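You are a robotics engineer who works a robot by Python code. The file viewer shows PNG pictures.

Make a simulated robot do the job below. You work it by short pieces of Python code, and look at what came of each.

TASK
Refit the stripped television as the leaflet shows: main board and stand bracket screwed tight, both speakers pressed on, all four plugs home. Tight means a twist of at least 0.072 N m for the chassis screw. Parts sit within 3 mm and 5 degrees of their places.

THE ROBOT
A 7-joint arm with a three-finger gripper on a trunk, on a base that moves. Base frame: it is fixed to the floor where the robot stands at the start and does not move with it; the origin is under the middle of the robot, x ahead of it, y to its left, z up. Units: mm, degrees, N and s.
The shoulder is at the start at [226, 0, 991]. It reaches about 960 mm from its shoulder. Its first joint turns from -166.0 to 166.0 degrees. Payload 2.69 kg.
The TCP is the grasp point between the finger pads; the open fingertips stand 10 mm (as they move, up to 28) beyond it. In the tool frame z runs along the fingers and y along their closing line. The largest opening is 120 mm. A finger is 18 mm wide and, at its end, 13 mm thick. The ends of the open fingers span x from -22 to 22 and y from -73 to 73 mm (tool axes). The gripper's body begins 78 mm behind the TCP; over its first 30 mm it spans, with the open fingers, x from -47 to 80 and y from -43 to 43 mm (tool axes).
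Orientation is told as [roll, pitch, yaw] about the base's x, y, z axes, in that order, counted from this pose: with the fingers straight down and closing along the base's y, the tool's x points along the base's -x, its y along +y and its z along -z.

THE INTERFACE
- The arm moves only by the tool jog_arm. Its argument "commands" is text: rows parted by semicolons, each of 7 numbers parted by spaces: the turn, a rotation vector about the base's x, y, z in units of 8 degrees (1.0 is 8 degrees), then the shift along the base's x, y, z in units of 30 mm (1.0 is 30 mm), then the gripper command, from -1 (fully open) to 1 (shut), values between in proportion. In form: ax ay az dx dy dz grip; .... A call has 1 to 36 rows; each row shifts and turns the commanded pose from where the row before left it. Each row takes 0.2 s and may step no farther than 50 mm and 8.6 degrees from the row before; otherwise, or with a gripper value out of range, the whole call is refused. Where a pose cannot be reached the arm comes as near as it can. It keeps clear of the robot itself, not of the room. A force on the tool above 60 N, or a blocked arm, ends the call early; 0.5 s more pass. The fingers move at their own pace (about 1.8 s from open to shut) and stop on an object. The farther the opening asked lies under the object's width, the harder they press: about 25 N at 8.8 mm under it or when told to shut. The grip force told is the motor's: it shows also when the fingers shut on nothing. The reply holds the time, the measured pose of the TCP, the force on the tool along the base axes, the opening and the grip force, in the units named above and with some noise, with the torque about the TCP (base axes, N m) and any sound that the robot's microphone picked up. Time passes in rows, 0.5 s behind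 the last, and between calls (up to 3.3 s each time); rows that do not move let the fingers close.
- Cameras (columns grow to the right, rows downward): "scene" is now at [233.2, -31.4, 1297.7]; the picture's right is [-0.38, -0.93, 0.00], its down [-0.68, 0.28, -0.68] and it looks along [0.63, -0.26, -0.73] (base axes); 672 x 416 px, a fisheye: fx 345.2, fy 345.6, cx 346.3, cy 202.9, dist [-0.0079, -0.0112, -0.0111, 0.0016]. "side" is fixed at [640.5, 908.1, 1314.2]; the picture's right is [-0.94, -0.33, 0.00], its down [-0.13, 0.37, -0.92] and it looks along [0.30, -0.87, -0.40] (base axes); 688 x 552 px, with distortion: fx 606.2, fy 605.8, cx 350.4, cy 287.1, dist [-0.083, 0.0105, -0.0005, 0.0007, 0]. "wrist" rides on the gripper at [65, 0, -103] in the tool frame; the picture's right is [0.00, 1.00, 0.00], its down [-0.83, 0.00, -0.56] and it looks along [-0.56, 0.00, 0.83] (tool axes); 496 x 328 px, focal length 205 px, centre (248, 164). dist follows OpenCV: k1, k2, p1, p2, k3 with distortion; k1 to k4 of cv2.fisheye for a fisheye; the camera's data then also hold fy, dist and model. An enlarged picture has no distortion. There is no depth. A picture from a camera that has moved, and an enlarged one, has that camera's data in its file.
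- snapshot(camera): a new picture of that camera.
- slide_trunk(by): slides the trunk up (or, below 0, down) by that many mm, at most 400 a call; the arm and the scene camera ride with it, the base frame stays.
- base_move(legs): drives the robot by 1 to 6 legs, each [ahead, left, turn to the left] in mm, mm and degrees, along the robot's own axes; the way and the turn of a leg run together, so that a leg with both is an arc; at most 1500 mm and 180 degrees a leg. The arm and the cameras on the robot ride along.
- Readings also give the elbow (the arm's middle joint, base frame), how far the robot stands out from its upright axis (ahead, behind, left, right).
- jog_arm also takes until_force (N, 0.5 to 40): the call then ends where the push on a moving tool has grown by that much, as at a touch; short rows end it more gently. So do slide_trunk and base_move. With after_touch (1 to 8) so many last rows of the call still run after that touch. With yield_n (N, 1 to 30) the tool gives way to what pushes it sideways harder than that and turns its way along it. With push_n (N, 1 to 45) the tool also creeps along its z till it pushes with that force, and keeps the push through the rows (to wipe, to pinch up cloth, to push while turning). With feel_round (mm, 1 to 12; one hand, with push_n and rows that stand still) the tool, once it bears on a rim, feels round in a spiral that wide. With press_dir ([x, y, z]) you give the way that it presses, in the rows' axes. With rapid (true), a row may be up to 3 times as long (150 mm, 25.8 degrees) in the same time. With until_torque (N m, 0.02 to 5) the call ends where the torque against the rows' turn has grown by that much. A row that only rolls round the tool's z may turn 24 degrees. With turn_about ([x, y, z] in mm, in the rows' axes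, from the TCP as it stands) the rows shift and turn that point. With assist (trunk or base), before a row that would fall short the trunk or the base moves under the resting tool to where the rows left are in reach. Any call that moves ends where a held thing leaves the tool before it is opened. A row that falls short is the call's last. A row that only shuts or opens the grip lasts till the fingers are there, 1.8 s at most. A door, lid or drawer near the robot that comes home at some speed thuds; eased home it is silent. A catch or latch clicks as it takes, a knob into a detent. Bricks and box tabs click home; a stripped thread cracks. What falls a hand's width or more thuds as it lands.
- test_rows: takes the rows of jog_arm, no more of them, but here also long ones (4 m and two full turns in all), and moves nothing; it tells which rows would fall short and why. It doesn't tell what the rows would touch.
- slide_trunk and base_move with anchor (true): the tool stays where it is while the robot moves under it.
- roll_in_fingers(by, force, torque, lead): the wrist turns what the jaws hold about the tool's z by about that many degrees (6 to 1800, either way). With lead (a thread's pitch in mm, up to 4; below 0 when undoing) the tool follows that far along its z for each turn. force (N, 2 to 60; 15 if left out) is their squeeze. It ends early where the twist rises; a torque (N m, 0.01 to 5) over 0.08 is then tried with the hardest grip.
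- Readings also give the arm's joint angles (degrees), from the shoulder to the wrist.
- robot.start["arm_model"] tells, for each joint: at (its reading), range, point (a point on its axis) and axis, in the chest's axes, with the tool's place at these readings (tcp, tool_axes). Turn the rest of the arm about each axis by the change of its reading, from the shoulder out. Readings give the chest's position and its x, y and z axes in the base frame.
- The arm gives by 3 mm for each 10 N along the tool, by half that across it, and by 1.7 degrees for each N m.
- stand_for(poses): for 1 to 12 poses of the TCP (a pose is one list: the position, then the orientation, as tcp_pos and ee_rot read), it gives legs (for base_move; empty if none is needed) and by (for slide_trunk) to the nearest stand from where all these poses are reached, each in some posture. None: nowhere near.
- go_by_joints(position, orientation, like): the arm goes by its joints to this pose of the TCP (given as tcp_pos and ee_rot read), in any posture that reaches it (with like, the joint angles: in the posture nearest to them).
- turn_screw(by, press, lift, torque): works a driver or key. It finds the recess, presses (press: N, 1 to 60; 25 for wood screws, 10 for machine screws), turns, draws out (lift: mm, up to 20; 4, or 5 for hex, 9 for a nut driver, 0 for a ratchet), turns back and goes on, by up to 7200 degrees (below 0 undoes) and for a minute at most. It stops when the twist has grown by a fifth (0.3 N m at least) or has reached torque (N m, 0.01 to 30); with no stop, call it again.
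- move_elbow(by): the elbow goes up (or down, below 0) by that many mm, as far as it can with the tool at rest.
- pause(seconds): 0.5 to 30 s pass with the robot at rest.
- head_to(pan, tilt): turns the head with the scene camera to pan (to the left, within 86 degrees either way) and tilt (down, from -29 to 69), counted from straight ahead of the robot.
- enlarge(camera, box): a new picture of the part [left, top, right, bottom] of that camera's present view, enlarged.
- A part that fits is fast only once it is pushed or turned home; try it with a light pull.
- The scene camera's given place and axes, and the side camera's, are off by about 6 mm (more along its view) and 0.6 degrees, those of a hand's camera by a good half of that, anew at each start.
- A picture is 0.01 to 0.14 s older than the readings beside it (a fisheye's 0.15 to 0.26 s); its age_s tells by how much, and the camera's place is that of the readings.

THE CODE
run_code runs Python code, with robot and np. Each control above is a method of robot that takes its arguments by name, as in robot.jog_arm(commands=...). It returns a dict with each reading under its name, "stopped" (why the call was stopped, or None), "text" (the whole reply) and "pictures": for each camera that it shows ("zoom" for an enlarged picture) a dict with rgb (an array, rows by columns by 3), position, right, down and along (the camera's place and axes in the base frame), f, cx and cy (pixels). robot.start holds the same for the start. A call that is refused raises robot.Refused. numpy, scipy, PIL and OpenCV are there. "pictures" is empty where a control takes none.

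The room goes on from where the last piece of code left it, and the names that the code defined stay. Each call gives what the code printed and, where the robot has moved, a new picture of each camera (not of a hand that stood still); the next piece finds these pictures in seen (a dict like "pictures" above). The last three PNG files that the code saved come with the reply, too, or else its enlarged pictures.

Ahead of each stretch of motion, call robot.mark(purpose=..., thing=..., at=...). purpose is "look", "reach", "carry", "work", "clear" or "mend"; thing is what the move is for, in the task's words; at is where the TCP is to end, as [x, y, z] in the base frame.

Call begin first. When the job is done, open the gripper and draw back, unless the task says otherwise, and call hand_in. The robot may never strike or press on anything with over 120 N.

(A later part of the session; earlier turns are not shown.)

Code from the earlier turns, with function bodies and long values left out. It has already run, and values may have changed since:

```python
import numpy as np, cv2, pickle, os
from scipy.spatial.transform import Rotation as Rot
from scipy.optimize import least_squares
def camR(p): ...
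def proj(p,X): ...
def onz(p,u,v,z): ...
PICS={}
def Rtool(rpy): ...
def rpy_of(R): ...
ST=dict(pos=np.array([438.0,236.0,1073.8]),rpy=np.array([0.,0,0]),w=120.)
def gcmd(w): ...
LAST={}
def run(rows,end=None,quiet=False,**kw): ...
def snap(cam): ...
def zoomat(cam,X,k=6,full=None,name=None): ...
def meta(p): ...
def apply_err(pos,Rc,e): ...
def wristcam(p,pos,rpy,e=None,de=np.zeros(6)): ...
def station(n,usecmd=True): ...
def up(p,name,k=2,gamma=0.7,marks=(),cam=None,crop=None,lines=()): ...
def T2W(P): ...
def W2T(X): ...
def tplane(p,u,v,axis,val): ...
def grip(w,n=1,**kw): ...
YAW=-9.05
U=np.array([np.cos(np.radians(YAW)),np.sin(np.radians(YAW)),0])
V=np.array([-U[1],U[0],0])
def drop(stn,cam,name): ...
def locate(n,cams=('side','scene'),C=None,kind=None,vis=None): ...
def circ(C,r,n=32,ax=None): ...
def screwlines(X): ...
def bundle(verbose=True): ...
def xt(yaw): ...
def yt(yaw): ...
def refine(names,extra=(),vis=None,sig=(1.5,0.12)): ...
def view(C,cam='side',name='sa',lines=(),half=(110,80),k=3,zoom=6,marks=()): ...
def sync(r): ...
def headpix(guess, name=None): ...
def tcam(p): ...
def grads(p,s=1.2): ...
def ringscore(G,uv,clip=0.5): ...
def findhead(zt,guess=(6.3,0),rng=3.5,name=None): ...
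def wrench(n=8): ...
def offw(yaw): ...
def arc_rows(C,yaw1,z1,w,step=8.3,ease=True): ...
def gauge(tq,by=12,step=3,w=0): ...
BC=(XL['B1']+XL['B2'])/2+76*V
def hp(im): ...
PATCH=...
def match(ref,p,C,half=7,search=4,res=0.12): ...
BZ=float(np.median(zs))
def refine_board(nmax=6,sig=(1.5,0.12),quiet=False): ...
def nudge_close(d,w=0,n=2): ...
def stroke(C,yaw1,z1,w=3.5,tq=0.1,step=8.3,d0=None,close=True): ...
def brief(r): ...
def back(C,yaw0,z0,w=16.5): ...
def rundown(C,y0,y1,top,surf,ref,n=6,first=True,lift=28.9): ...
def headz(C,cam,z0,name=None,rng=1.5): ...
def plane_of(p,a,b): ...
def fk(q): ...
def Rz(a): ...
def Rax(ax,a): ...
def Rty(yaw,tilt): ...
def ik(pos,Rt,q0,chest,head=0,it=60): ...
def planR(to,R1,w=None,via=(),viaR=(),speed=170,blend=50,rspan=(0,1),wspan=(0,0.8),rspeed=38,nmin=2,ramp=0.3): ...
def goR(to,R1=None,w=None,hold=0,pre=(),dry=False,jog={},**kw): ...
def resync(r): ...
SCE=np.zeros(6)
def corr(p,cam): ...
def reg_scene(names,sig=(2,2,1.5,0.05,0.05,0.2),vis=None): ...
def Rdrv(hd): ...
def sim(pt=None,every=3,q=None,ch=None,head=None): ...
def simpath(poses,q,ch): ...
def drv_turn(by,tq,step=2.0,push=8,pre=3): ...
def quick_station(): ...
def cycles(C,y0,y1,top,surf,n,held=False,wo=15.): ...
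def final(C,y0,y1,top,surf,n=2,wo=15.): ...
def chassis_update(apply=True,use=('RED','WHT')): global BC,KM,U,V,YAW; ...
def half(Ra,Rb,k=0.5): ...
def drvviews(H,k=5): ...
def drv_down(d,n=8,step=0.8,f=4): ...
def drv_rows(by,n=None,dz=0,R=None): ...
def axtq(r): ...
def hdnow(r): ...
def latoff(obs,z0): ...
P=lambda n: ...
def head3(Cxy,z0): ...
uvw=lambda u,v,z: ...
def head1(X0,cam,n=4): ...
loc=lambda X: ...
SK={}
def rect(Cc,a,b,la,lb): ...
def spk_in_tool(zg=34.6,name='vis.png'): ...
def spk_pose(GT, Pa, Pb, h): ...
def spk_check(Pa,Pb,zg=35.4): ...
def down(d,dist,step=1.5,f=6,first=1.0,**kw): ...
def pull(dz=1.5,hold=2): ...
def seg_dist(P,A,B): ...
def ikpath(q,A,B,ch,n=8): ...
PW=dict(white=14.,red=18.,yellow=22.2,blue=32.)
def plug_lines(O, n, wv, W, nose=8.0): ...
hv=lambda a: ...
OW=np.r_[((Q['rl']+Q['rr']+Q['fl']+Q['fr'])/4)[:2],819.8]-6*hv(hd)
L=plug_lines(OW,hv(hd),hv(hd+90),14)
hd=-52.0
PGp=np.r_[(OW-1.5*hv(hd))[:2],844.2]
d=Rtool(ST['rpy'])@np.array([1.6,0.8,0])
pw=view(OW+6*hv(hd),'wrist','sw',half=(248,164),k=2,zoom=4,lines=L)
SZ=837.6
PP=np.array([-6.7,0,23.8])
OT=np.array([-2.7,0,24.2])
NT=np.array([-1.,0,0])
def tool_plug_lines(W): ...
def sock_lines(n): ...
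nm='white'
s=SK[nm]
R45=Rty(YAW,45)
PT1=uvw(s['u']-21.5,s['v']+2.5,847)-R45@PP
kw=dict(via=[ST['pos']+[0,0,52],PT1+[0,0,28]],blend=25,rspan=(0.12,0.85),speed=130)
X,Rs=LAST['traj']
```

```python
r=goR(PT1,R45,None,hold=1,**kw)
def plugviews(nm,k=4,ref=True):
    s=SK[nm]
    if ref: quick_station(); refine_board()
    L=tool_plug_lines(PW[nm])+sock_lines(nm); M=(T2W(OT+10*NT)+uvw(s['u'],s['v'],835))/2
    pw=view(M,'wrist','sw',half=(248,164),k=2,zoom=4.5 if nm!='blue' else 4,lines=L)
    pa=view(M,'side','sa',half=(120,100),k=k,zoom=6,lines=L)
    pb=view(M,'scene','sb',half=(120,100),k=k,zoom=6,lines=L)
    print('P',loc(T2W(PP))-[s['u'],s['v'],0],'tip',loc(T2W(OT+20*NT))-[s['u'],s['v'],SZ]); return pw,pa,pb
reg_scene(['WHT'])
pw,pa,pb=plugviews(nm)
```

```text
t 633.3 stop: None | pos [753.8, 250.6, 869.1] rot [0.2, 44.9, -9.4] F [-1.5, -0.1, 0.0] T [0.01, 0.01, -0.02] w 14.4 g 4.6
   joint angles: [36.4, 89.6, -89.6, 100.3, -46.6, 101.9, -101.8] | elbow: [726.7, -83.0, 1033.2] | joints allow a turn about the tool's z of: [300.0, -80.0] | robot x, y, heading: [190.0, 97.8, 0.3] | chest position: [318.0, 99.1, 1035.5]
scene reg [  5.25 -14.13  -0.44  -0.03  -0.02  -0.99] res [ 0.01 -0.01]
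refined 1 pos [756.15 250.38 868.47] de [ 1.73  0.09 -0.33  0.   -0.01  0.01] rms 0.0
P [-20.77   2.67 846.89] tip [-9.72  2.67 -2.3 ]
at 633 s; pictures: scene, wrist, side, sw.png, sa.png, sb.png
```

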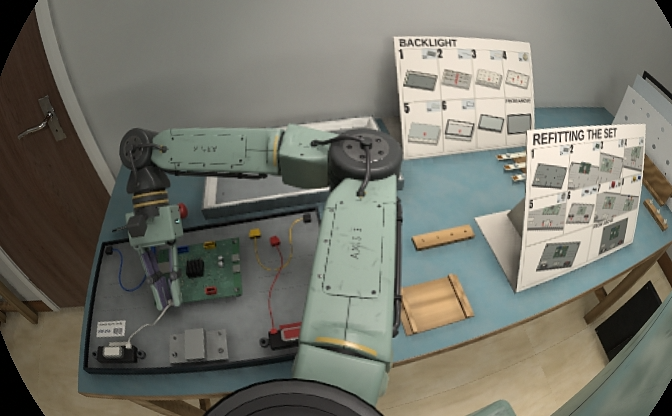

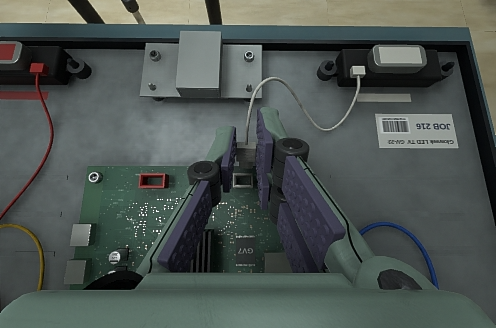

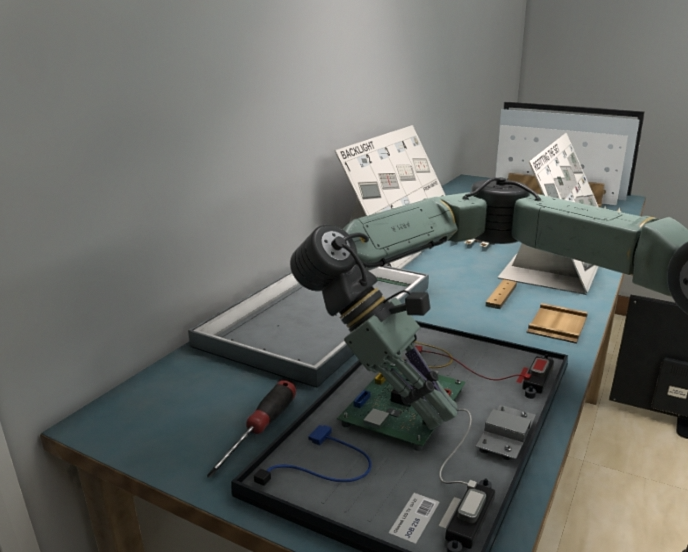

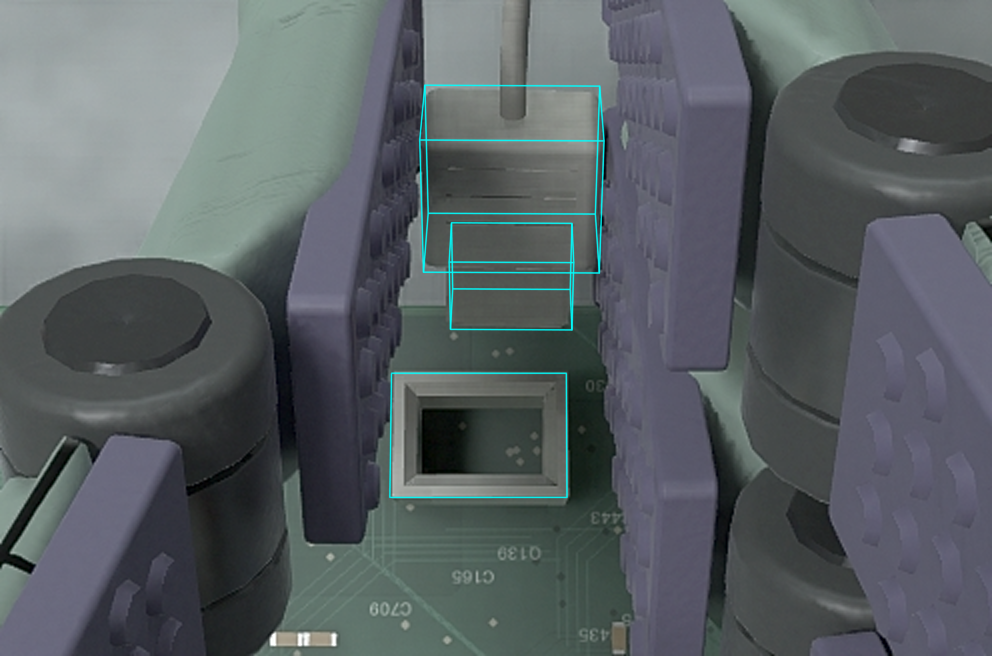

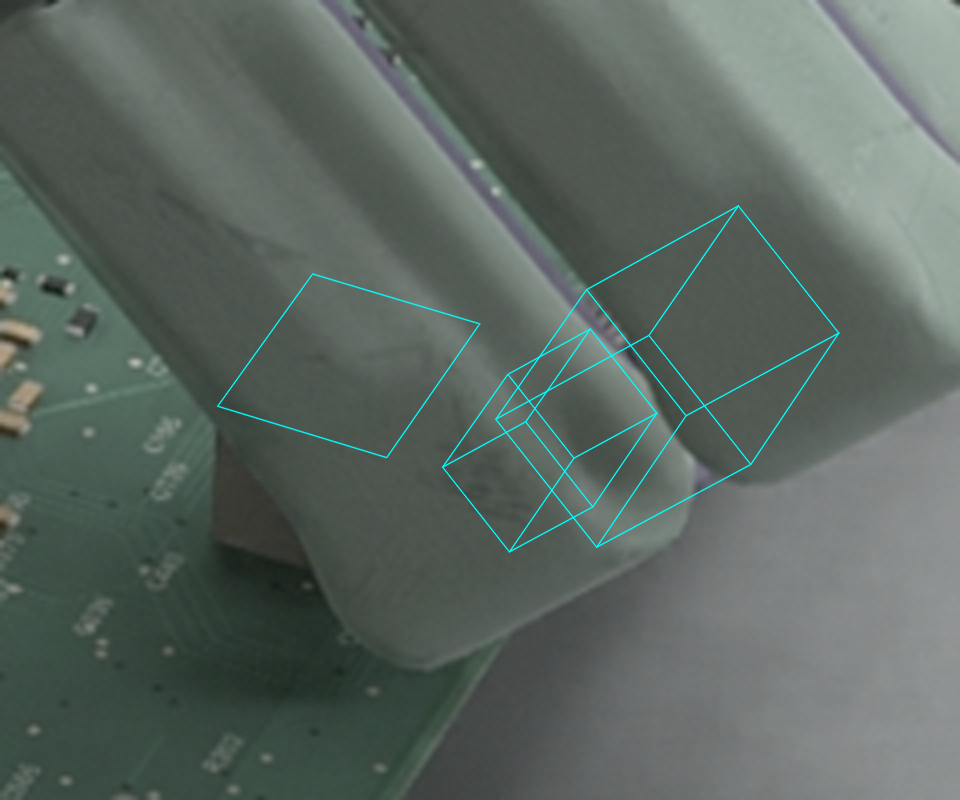

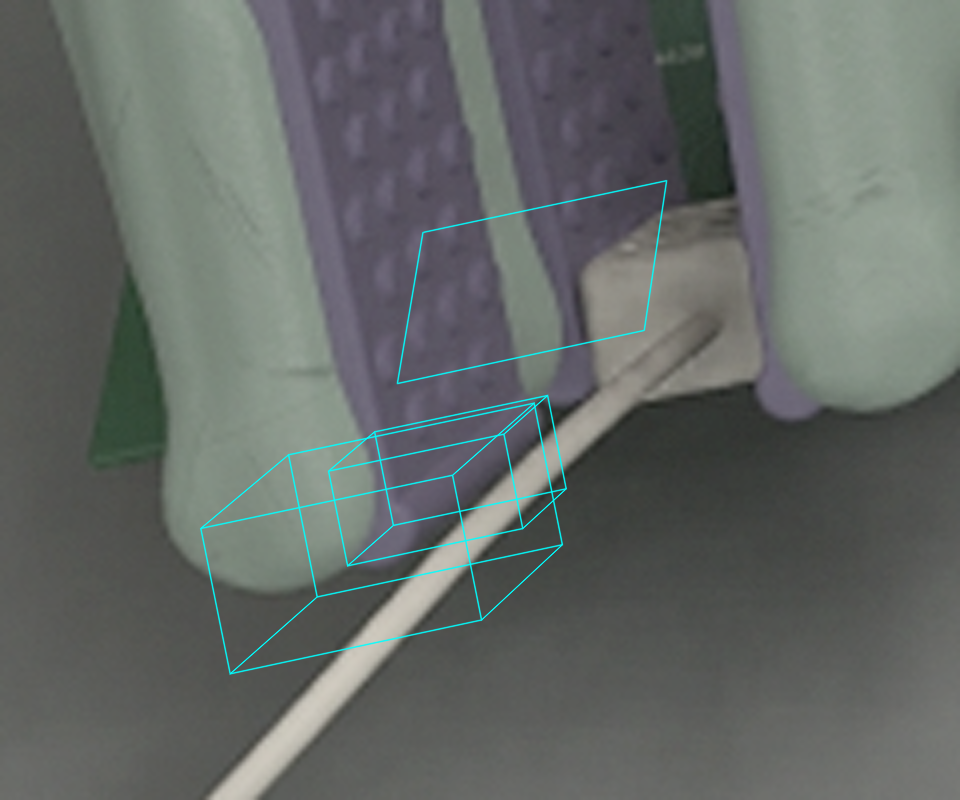

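```python
def reg_scene_board(sig=(2,2,1.5,0.05,0.05,0.2)):
    SCE[:]=0; full=corr(snap('scene'),'scene'); p=zoomat('scene',BC,3.5,full); pc=corr(p,'scene'); ob=[]
    for u,v in PATCH:
        c=uvw(u,v,BZ); d,sc=match(PICS['bh'],pc,c)
        if sc>0.7: ob.append((proj(pc,c+d),c))
    m=meta(p)
    def res(x):
        SCE[:]=x; q=corr(m,'scene'); out=[]
        for uv,Cc in ob:
            c=camR(q)@(Cc-q['position']); out.append((c[:2]-(np.array(uv)-[m['cx'],m['cy']])/m['f']*c[2])/0.1)
        return np.r_[np.concatenate(out),x/sig]
    if ob: s_=least_squares(res,np.zeros(6),loss='soft_l1',f_scale=2); SCE[:]=s_.x; print('scene reg',len(ob),s_.x)
def pivot(nm,way,dv=2.5,f=9):
    s=SK[nm]; X=[T2W([0,0,0])]; Rs=[Rtool(ST['rpy'])]
    for u,z,t in way:
        R=Rty(YAW,t); Rs.append(R); X.append(uvw(s['u']+u,s['v']+dv,z)-R@PP)
    Rr=Rot.from_matrix(Rs); dr=(Rr[1:]*Rr[:-1].inv()).as_rotvec(degrees=True); dx=np.diff(X,axis=0)
    return run([np.r_[dr[i]/8,dx[i]/30,gcmd(ST['w'])] for i in range(len(way))],dict(pos=X[-1],rpy=rpy_of(Rs[-1])),until_force=f)
WAY=[(-18.5,844.8,45),(-15.5,844.7,45),(-12.5,845.6,44),(-10.5,846.4,40),(-9.2,847,34),(-8.4,847.3,27),(-7.9,847.3,20),(-7.5,847.3,13),(-7.2,847.3,7),(-7.1,847.3,2.5),(-7.0,847.3,0)]
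robot.mark(purpose='work',thing='white plug',at=(uvw(s['u']-7,s['v']+2.5,847.3)-Rty(YAW,0)@PP).tolist())
r=pivot(nm,WAY)
reg_scene_board()
OT=np.array([-6.0,0,19.8]); NT=np.array([0,0,1.])
pw,pa,pb=plugviews(nm)
```

```text
t 635.9 stop: None | pos [749.2, 250.5, 872.3] rot [0.1, 0.1, -9.3] F [-1.9, 0.2, -0.6] T [0.02, 0.07, 0.02] w 14.0 g 4.7
   joint angles: [42.1, 105.0, -84.4, 129.3, -74.7, 84.7, -83.4] | elbow: [694.8, -108.5, 1128.7] | joints allow a turn about the tool's z of: [260.0, -90.0] | robot x, y, heading: [190.0, 97.8, 0.3] | chest position: [317.7, 99.4, 1033.6]
scene reg 11 [-0.33  0.18  0.41  0.02 -0.01  0.  ]
refined 4 pos [749.37 251.62 872.15] de [-0.19  0.56  0.25  0.06  0.02  0.13] rms 0.06
P [ -8.98   2.75 848.32] tip [-9.74  2.8  -5.27]
at 636 s; pictures: scene, wrist, side, sw.png, sa.png, sb.png
```

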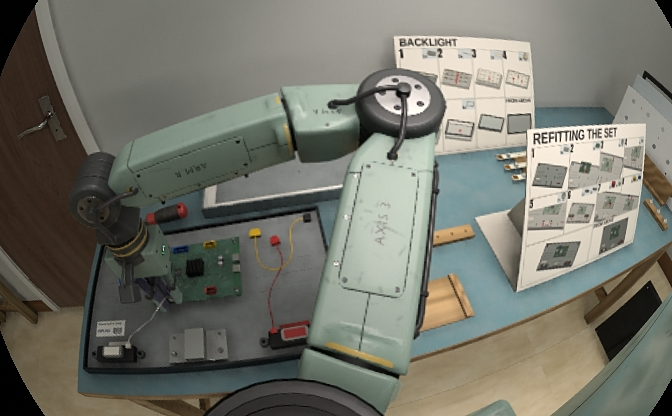

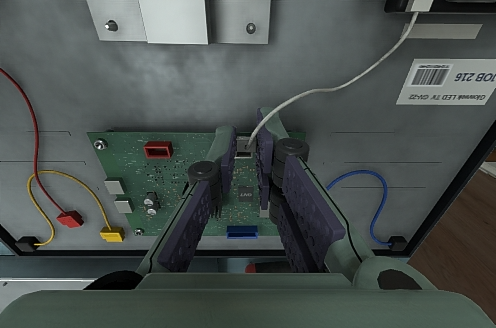

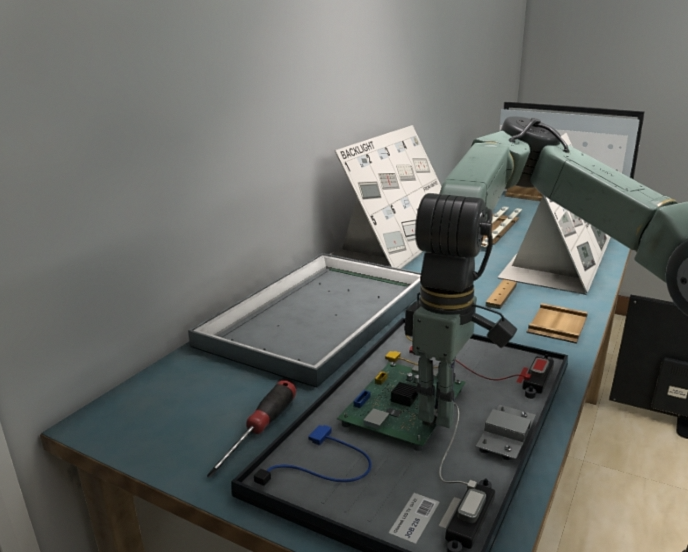

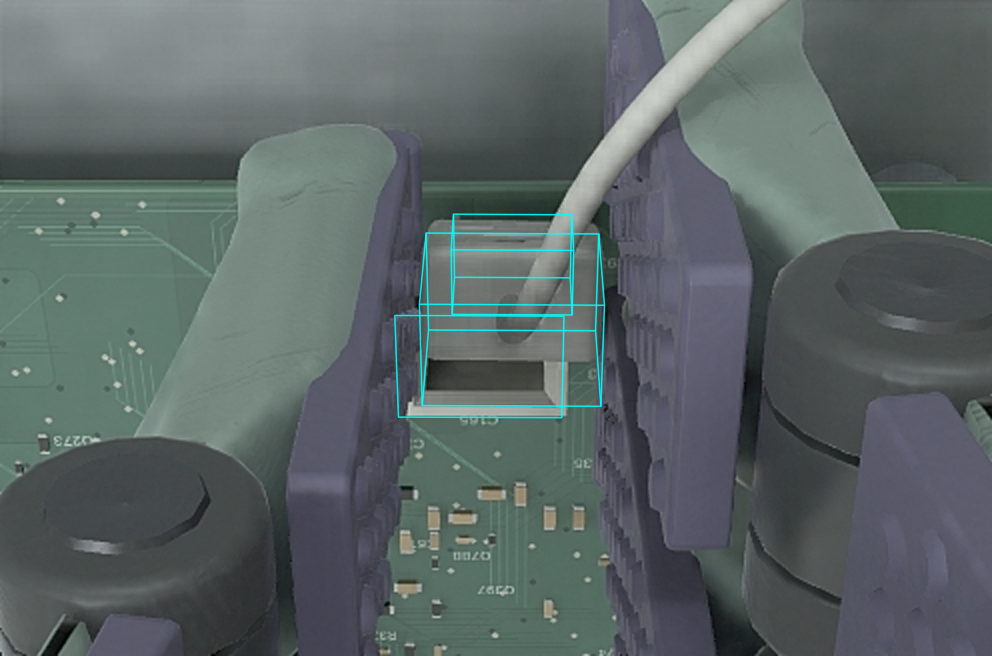

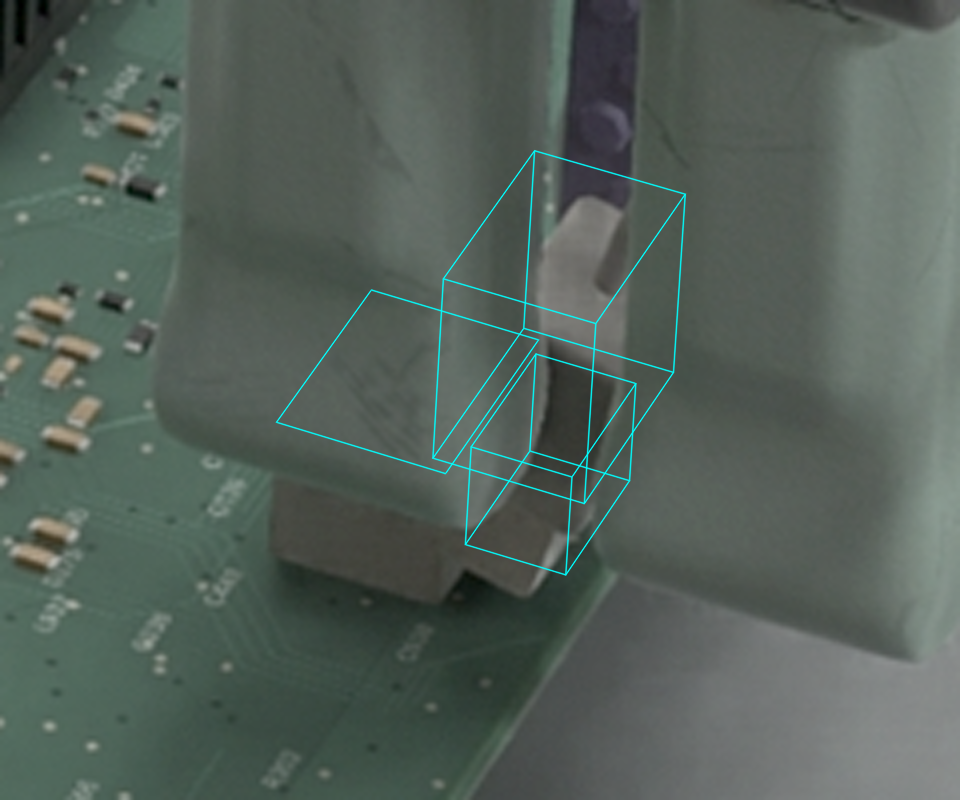

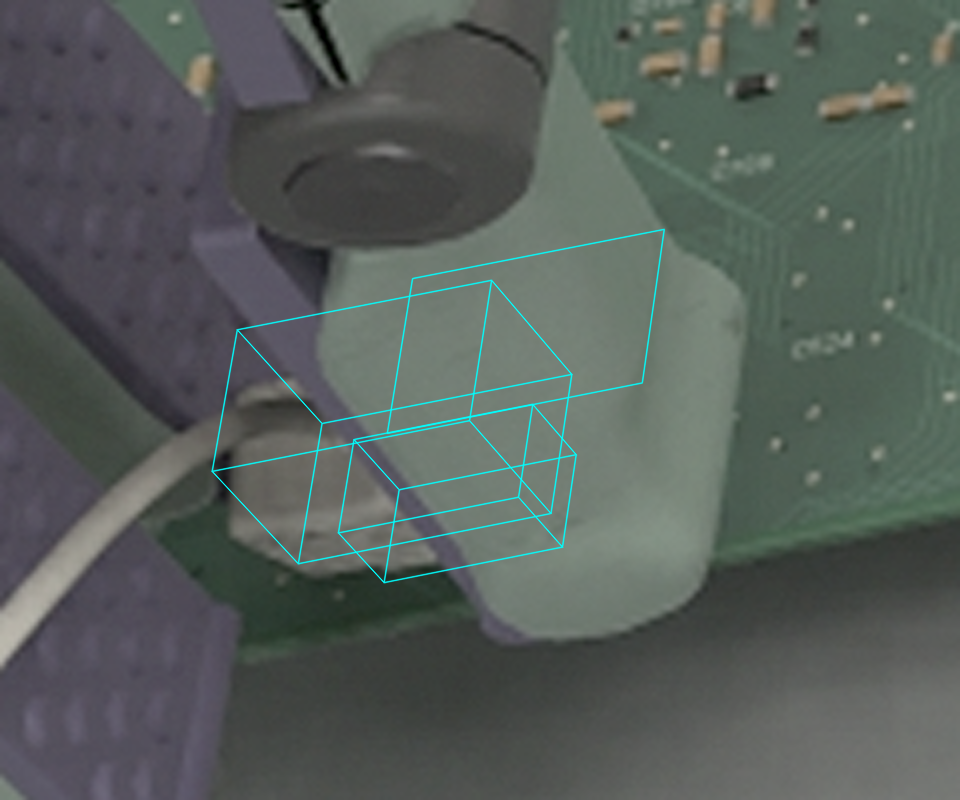

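```python
def ppt(x,s_,w_,t_):
    # plug point in tool frame: s along the nose, w along tool y, t toward the camera side
    a=np.radians(x[2]); n=np.array([-np.sin(a),0,np.cos(a)]); m=np.array([np.cos(a),0,np.sin(a)])
    return np.array([x[0],x[3] if len(x)>3 else 0,x[1]])+s_*n+t_*m+[0,w_,0]
def fitplug(obs,x0=(-5,20,10)):
    global OT,NT
    def res(x):
        out=[]
        for p,swt,(u,v) in obs:
            X=T2W(ppt(x,*swt)); uv=proj(p,X); k=np.linalg.norm(X-p['position'])/p['f']
            if u is not None: out.append((uv[0]-u)*k)
            if v is not None: out.append((uv[1]-v)*k)
        return out
    f=least_squares(res,x0); x=f.x; OT=ppt(x,0,0,0); NT=ppt(x,1,0,0)-OT; print('fit',x,'res',np.round(f.fun,2),'body centre',ppt(x,6,0,0)); return x
x=fitplug([(pw,(0.1,0,-4.5),(None,360)),(pw,(0.15,0,4.35),(None,250)),(pw,(11.6,0,4.5),(None,219)),(pa,(0.2,-6.8,-4.3),(580,194)),(pa,(0.1,6.9,0),(None,357))])
pw,pa,pb=plugviews(nm,ref=False)
```

```text
fit [-3.2  22.6  14.51] res [0.17 0.07 0.   0.18 0.12 0.04] body centre [-4.7   0.   28.41]
P [ -8.98   2.75 848.32] tip [-7.54  2.81 -7.45]
at 636 s; pictures: sw.png, sa.png, sb.png
```

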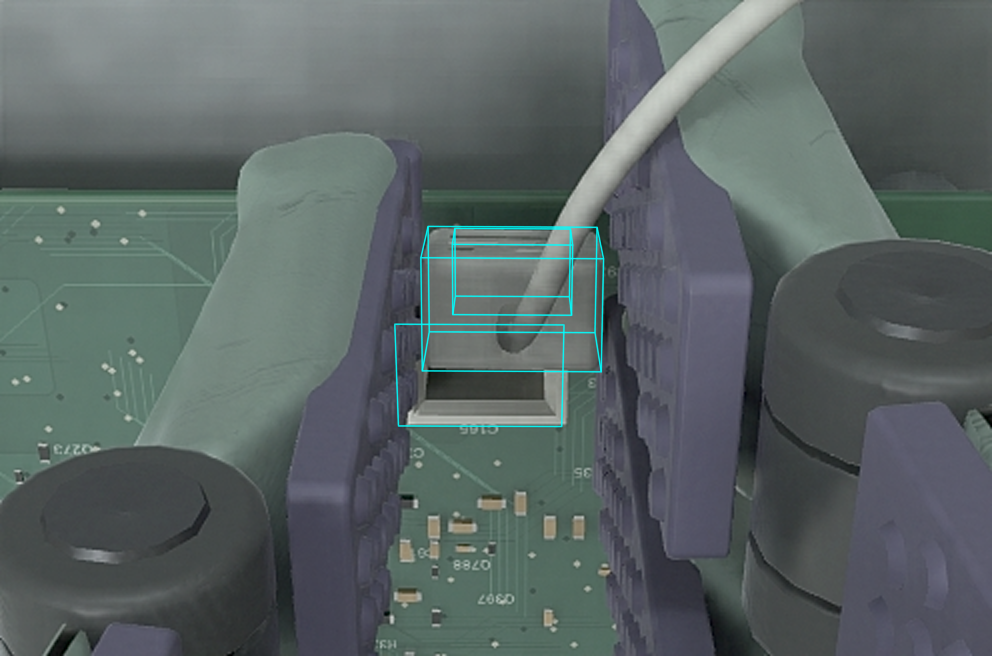

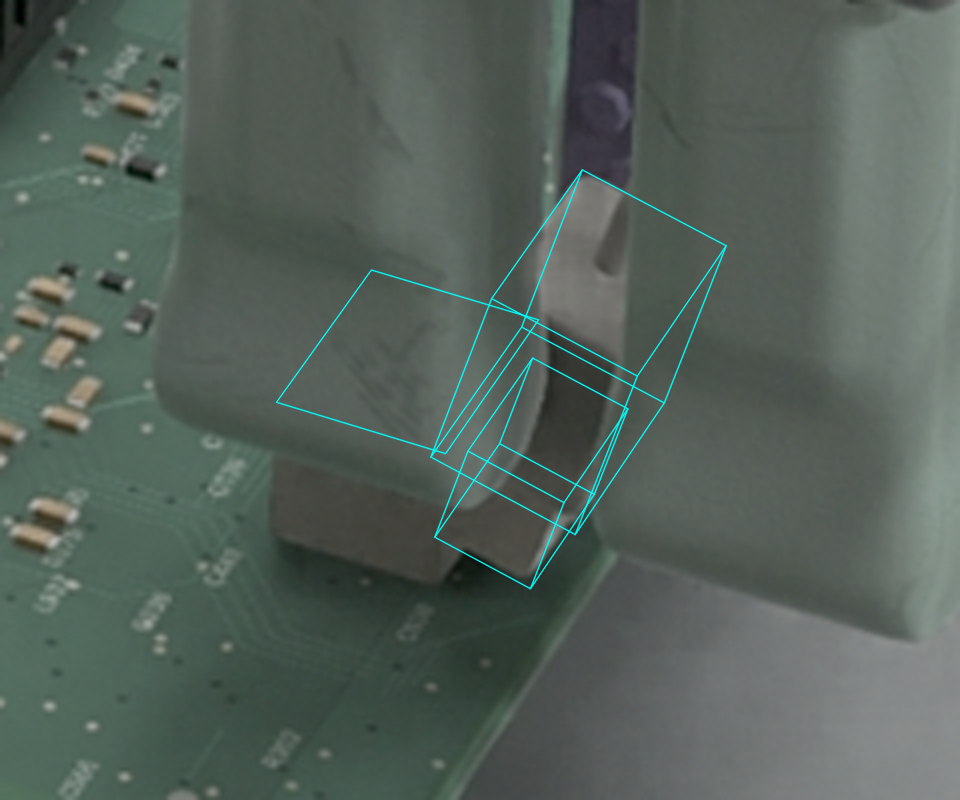

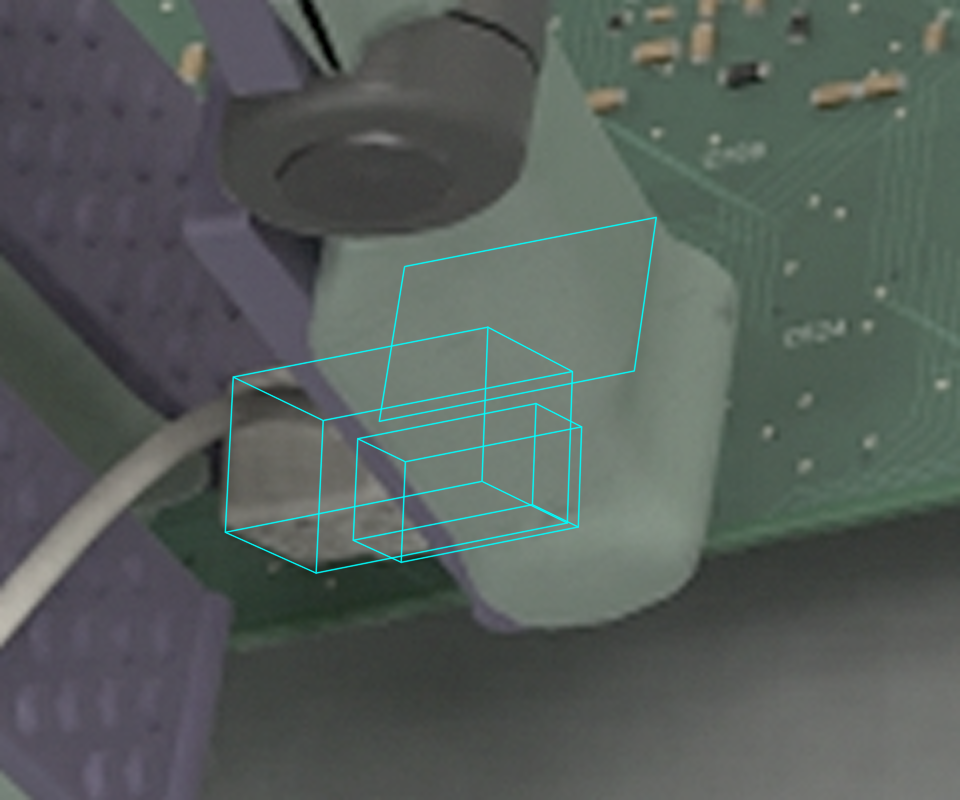

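```python
x=np.array([-3.2,22.2,14.5])
def plug_target(nm,x,h,dyaw=0):
    s=SK[nm]; R=Rty(YAW+dyaw,x[2]); return uvw(s['u'],s['v'],SZ+h)-R@ppt(x,19.5,0,0),R
PT2,R2=plug_target(nm,x,2.5)
robot.mark(purpose='carry',thing='white plug',at=PT2.tolist())
ST['pos']=T2W([0,0,0]); ST['rpy']=np.array([0.1,0.1,-9.25]); ST['w']=8.2
kw=dict(via=[ST['pos']+[0,0,12.5]-0.5*U],blend=4,rspan=(0.45,1),speed=40)
rows,end=planR(PT2,R2,None,**kw); X,Rs=LAST['traj']
for p_,R in zip(X,Rs): print((loc(p_+R@ppt(x,19.5,0,-3))-[s['u'],s['v'],SZ]).round(1))
r=goR(PT2,R2,None,hold=1,**kw)
OT=ppt(x,0,0,0); NT=ppt(x,1,0,0)-OT
pw,pa,pb=plugviews(nm)
```

```text
[-4.7  2.7 -5.8]
[-4.8  2.7 -2.8]
[-4.6  2.7  4.9]
[-0.6  1.6  4.7]
[2.  0.4 3. ]
[3.  0.  2.5]
t 637.2 stop: None | pos [768.2, 245.7, 881.4] rot [0.1, 14.3, -8.8] F [0.7, -0.5, 0.0] T [-0.01, 0.0, -0.01] w 14.0 g 14.4
   joint angles: [41.0, 100.6, -84.8, 117.0, -63.9, 90.8, -94.5] | elbow: [709.4, -103.5, 1102.6] | joints allow a turn about the tool's z of: [280.0, -80.0] | robot x, y, heading: [190.0, 97.8, 0.3] | chest position: [317.9, 99.4, 1033.5]
refined 6 pos [768.71 246.4  881.39] de [0.71 0.43 0.79 0.18 0.06 0.02] rms 0.09
P [  4.9    0.72 856.68] tip [1.94 0.79 1.5 ]
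at 637 s; pictures: scene, wrist, side, sw.png, sa.png, sb.png
```

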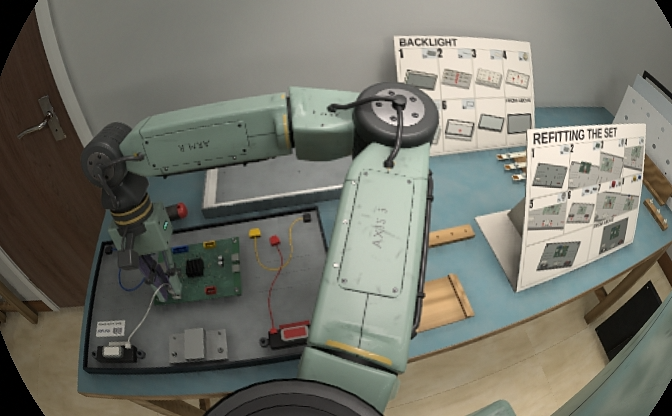

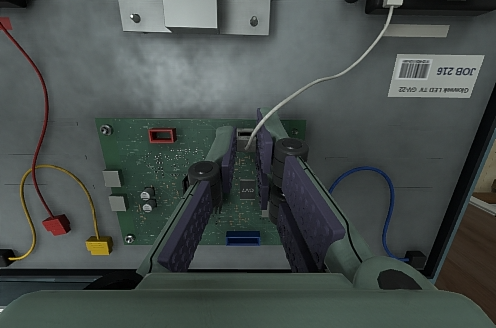

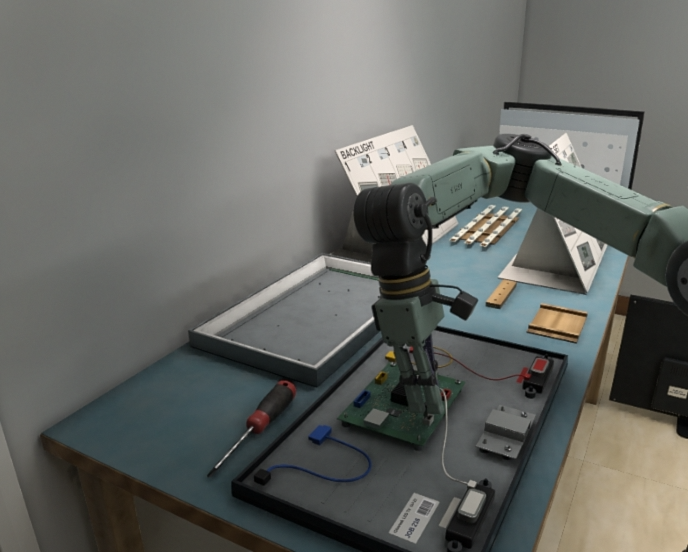

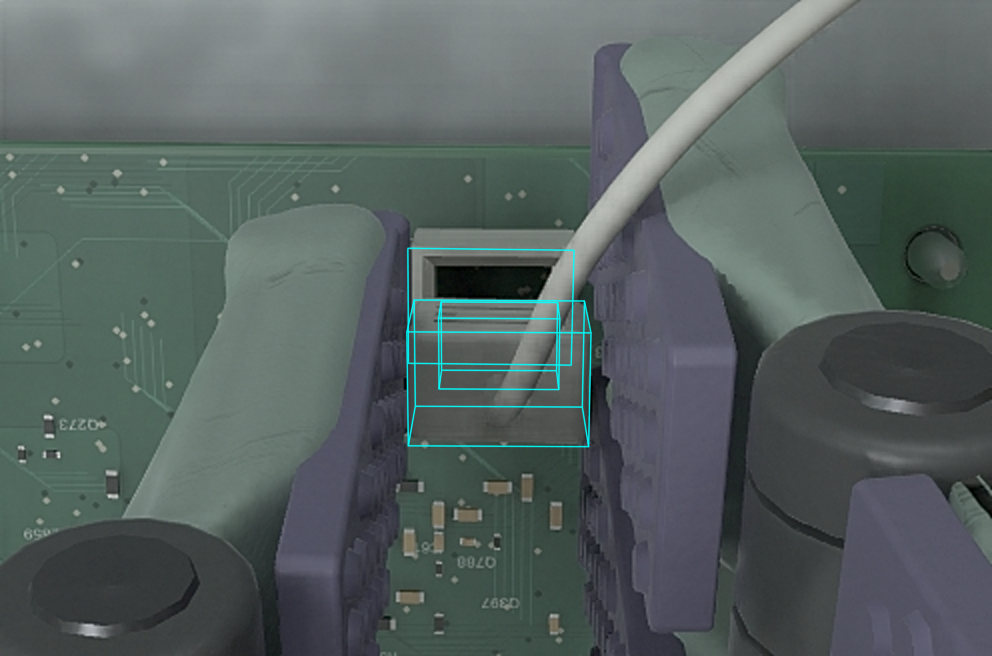

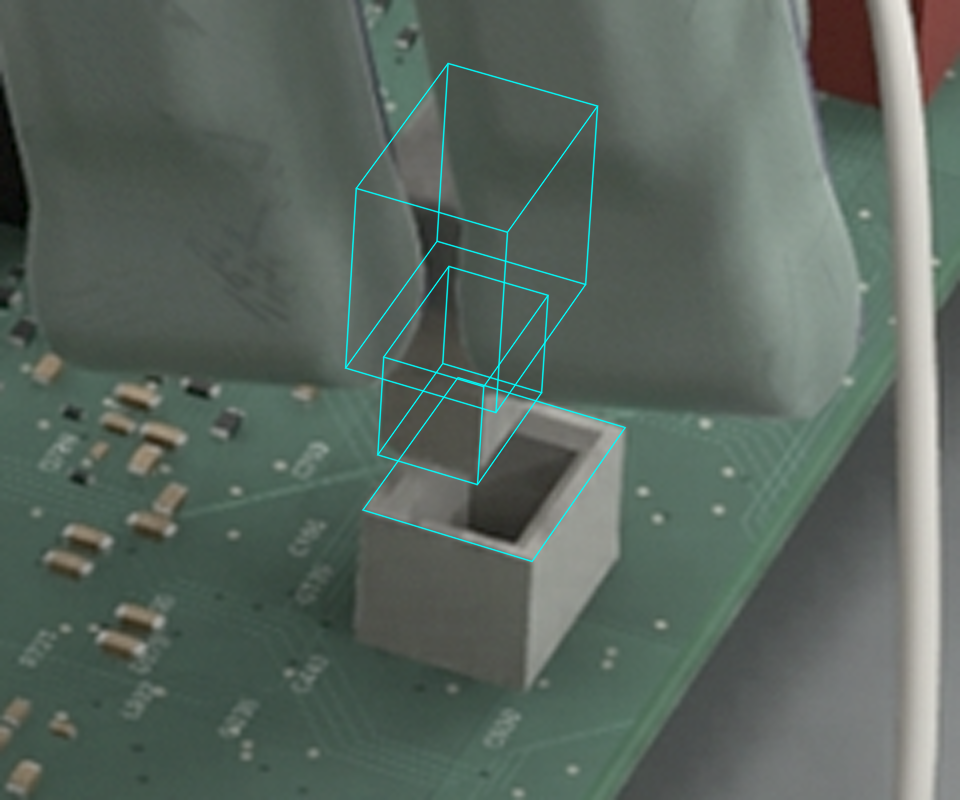

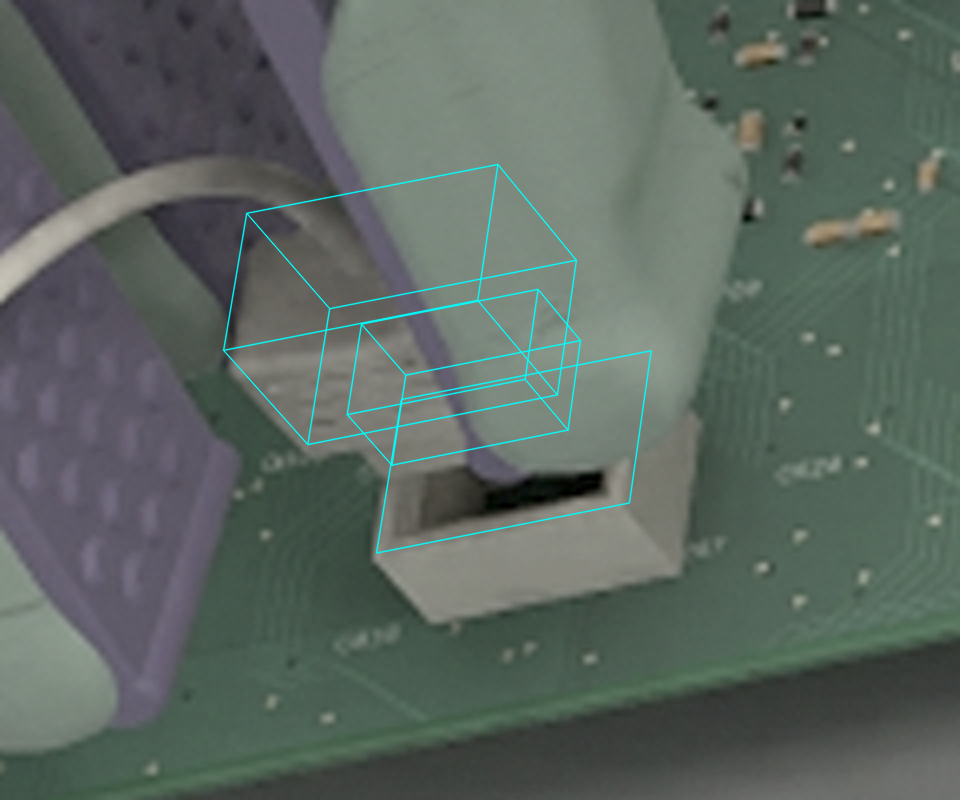

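```python
robot.mark(purpose='work',thing='white plug',at=(PT2-[0,0,10]).tolist())
d=-1.55*U-0.6*V
r=down(d[:2],4.5,step=1.3,f=4,first=0.6)
pw,pa,pb=plugviews(nm)
```

```text
t 638.5 stop: None | pos [765.4, 245.6, 877.6] rot [0.1, 13.9, -8.9] F [2.9, 0.0, 0.3] T [0.01, -0.1, 0.02] w 14.0 g 14.1
   joint angles: [41.4, 100.5, -84.9, 117.9, -64.5, 90.3, -94.1] | elbow: [705.3, -106.5, 1103.3] | joints allow a turn about the tool's z of: [280.0, -80.0] | robot x, y, heading: [190.0, 97.8, 0.3] | chest position: [317.9, 99.4, 1033.6]
refined 4 pos [766.2  245.64 878.72] de [ 0.34  0.17  0.84  0.05 -0.01  0.12] rms 0.07
P [  2.78  -0.44 854.01] tip [-0.01 -0.37 -1.2 ]
at 639 s; pictures: scene, wrist, side, sw.png, sa.png, sb.png
```

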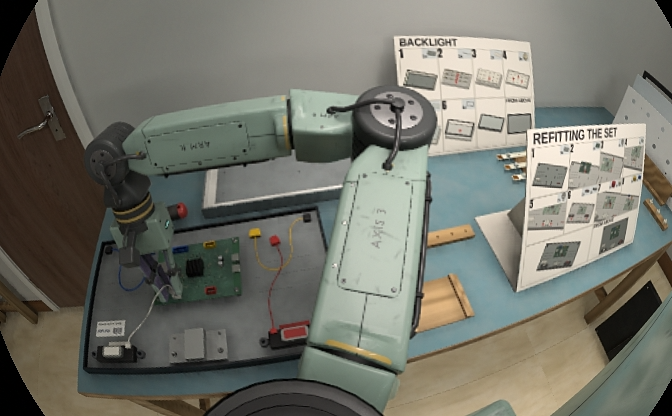

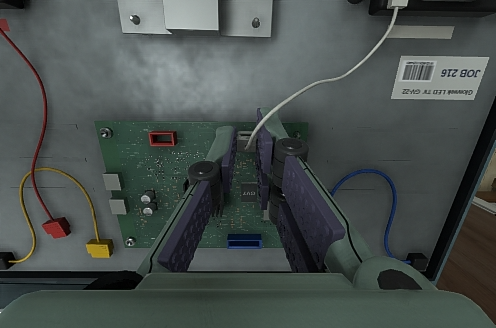

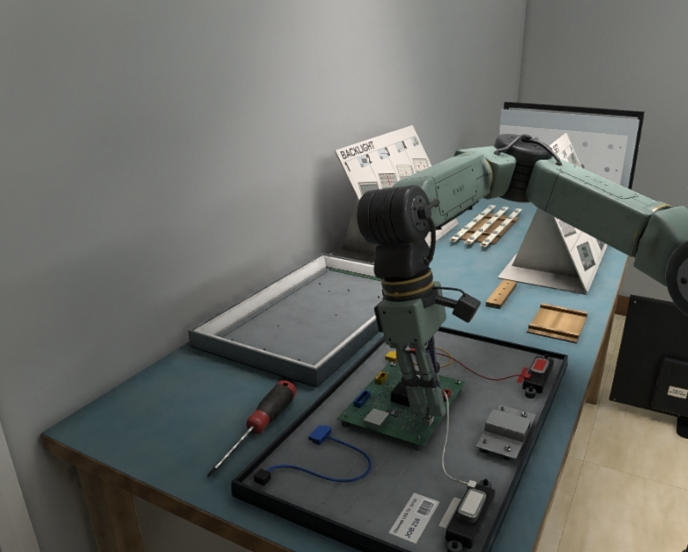

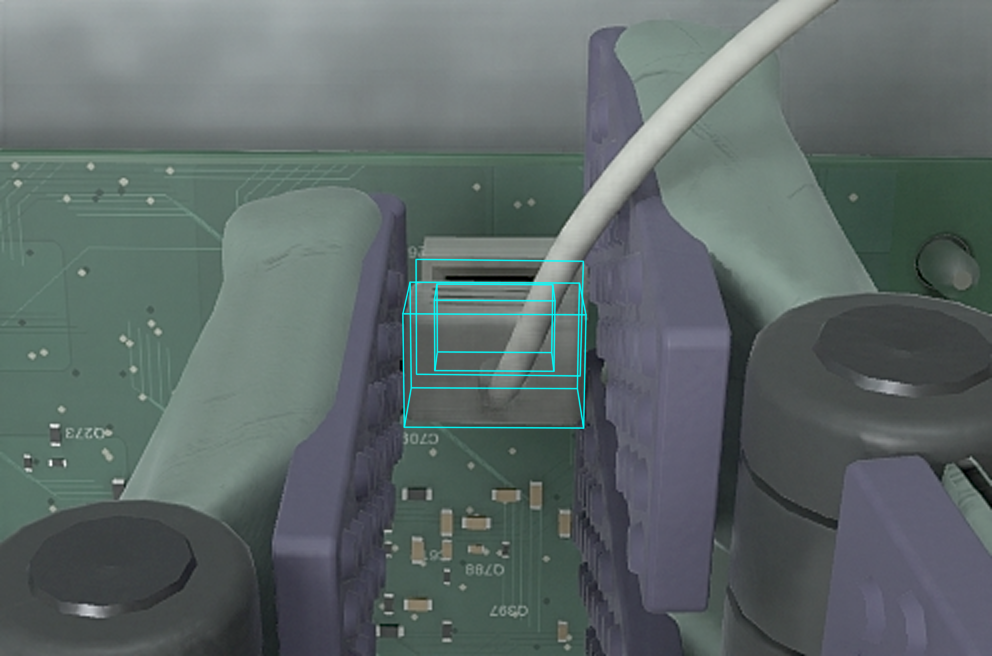

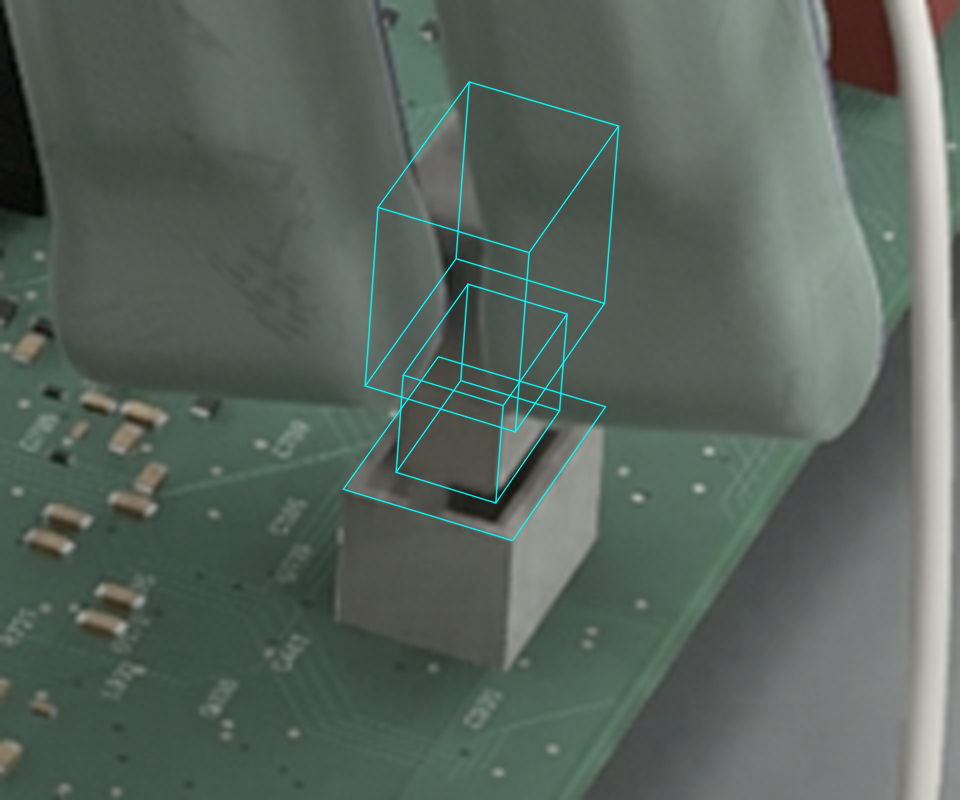

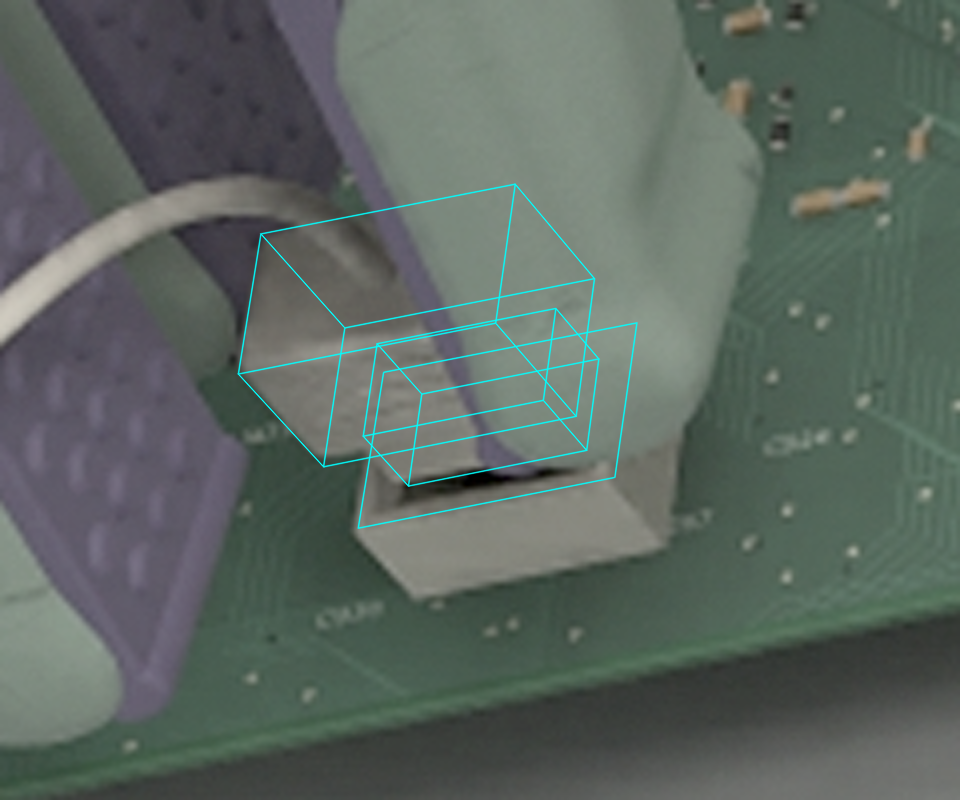

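```python
d=0.1*U+0.4*V
r=down(d[:2],11,step=1.1,f=10,first=0.6)
pw,pa,pb=plugviews(nm)
```

```text
t 641.4 stop: stopped in row 11: the force on the tool changed by as much as was asked; the commanded pose now lies on the row's line, as far along as the tool got | pos [766.1, 246.3, 871.3] rot [0.2, 14.2, -8.9] F [0.1, 0.6, 0.1] T [-0.01, 0.0, -0.02] w 14.0 g 13.5
   joint angles: [41.0, 100.0, -85.8, 117.8, -65.1, 90.0, -94.2] | elbow: [708.4, -106.9, 1099.9] | joints allow a turn about the tool's z of: [280.0, -80.0] | robot x, y, heading: [190.0, 97.8, 0.3] | chest position: [317.8, 99.4, 1033.5] | heard: snap | stopped in row 11: the force on the tool changed by as much as was asked; the commanded pose now lies on the row's line, as far along as the tool got
refined 4 pos [766.67 246.66 871.71] de [0.3  0.74 0.83 0.04 0.   0.14] rms 0.06
P [  2.94   0.63 846.99] tip [ 0.06  0.68 -8.2 ]
at 641 s; pictures: scene, wrist, side, sw.png, sa.png, sb.png
```

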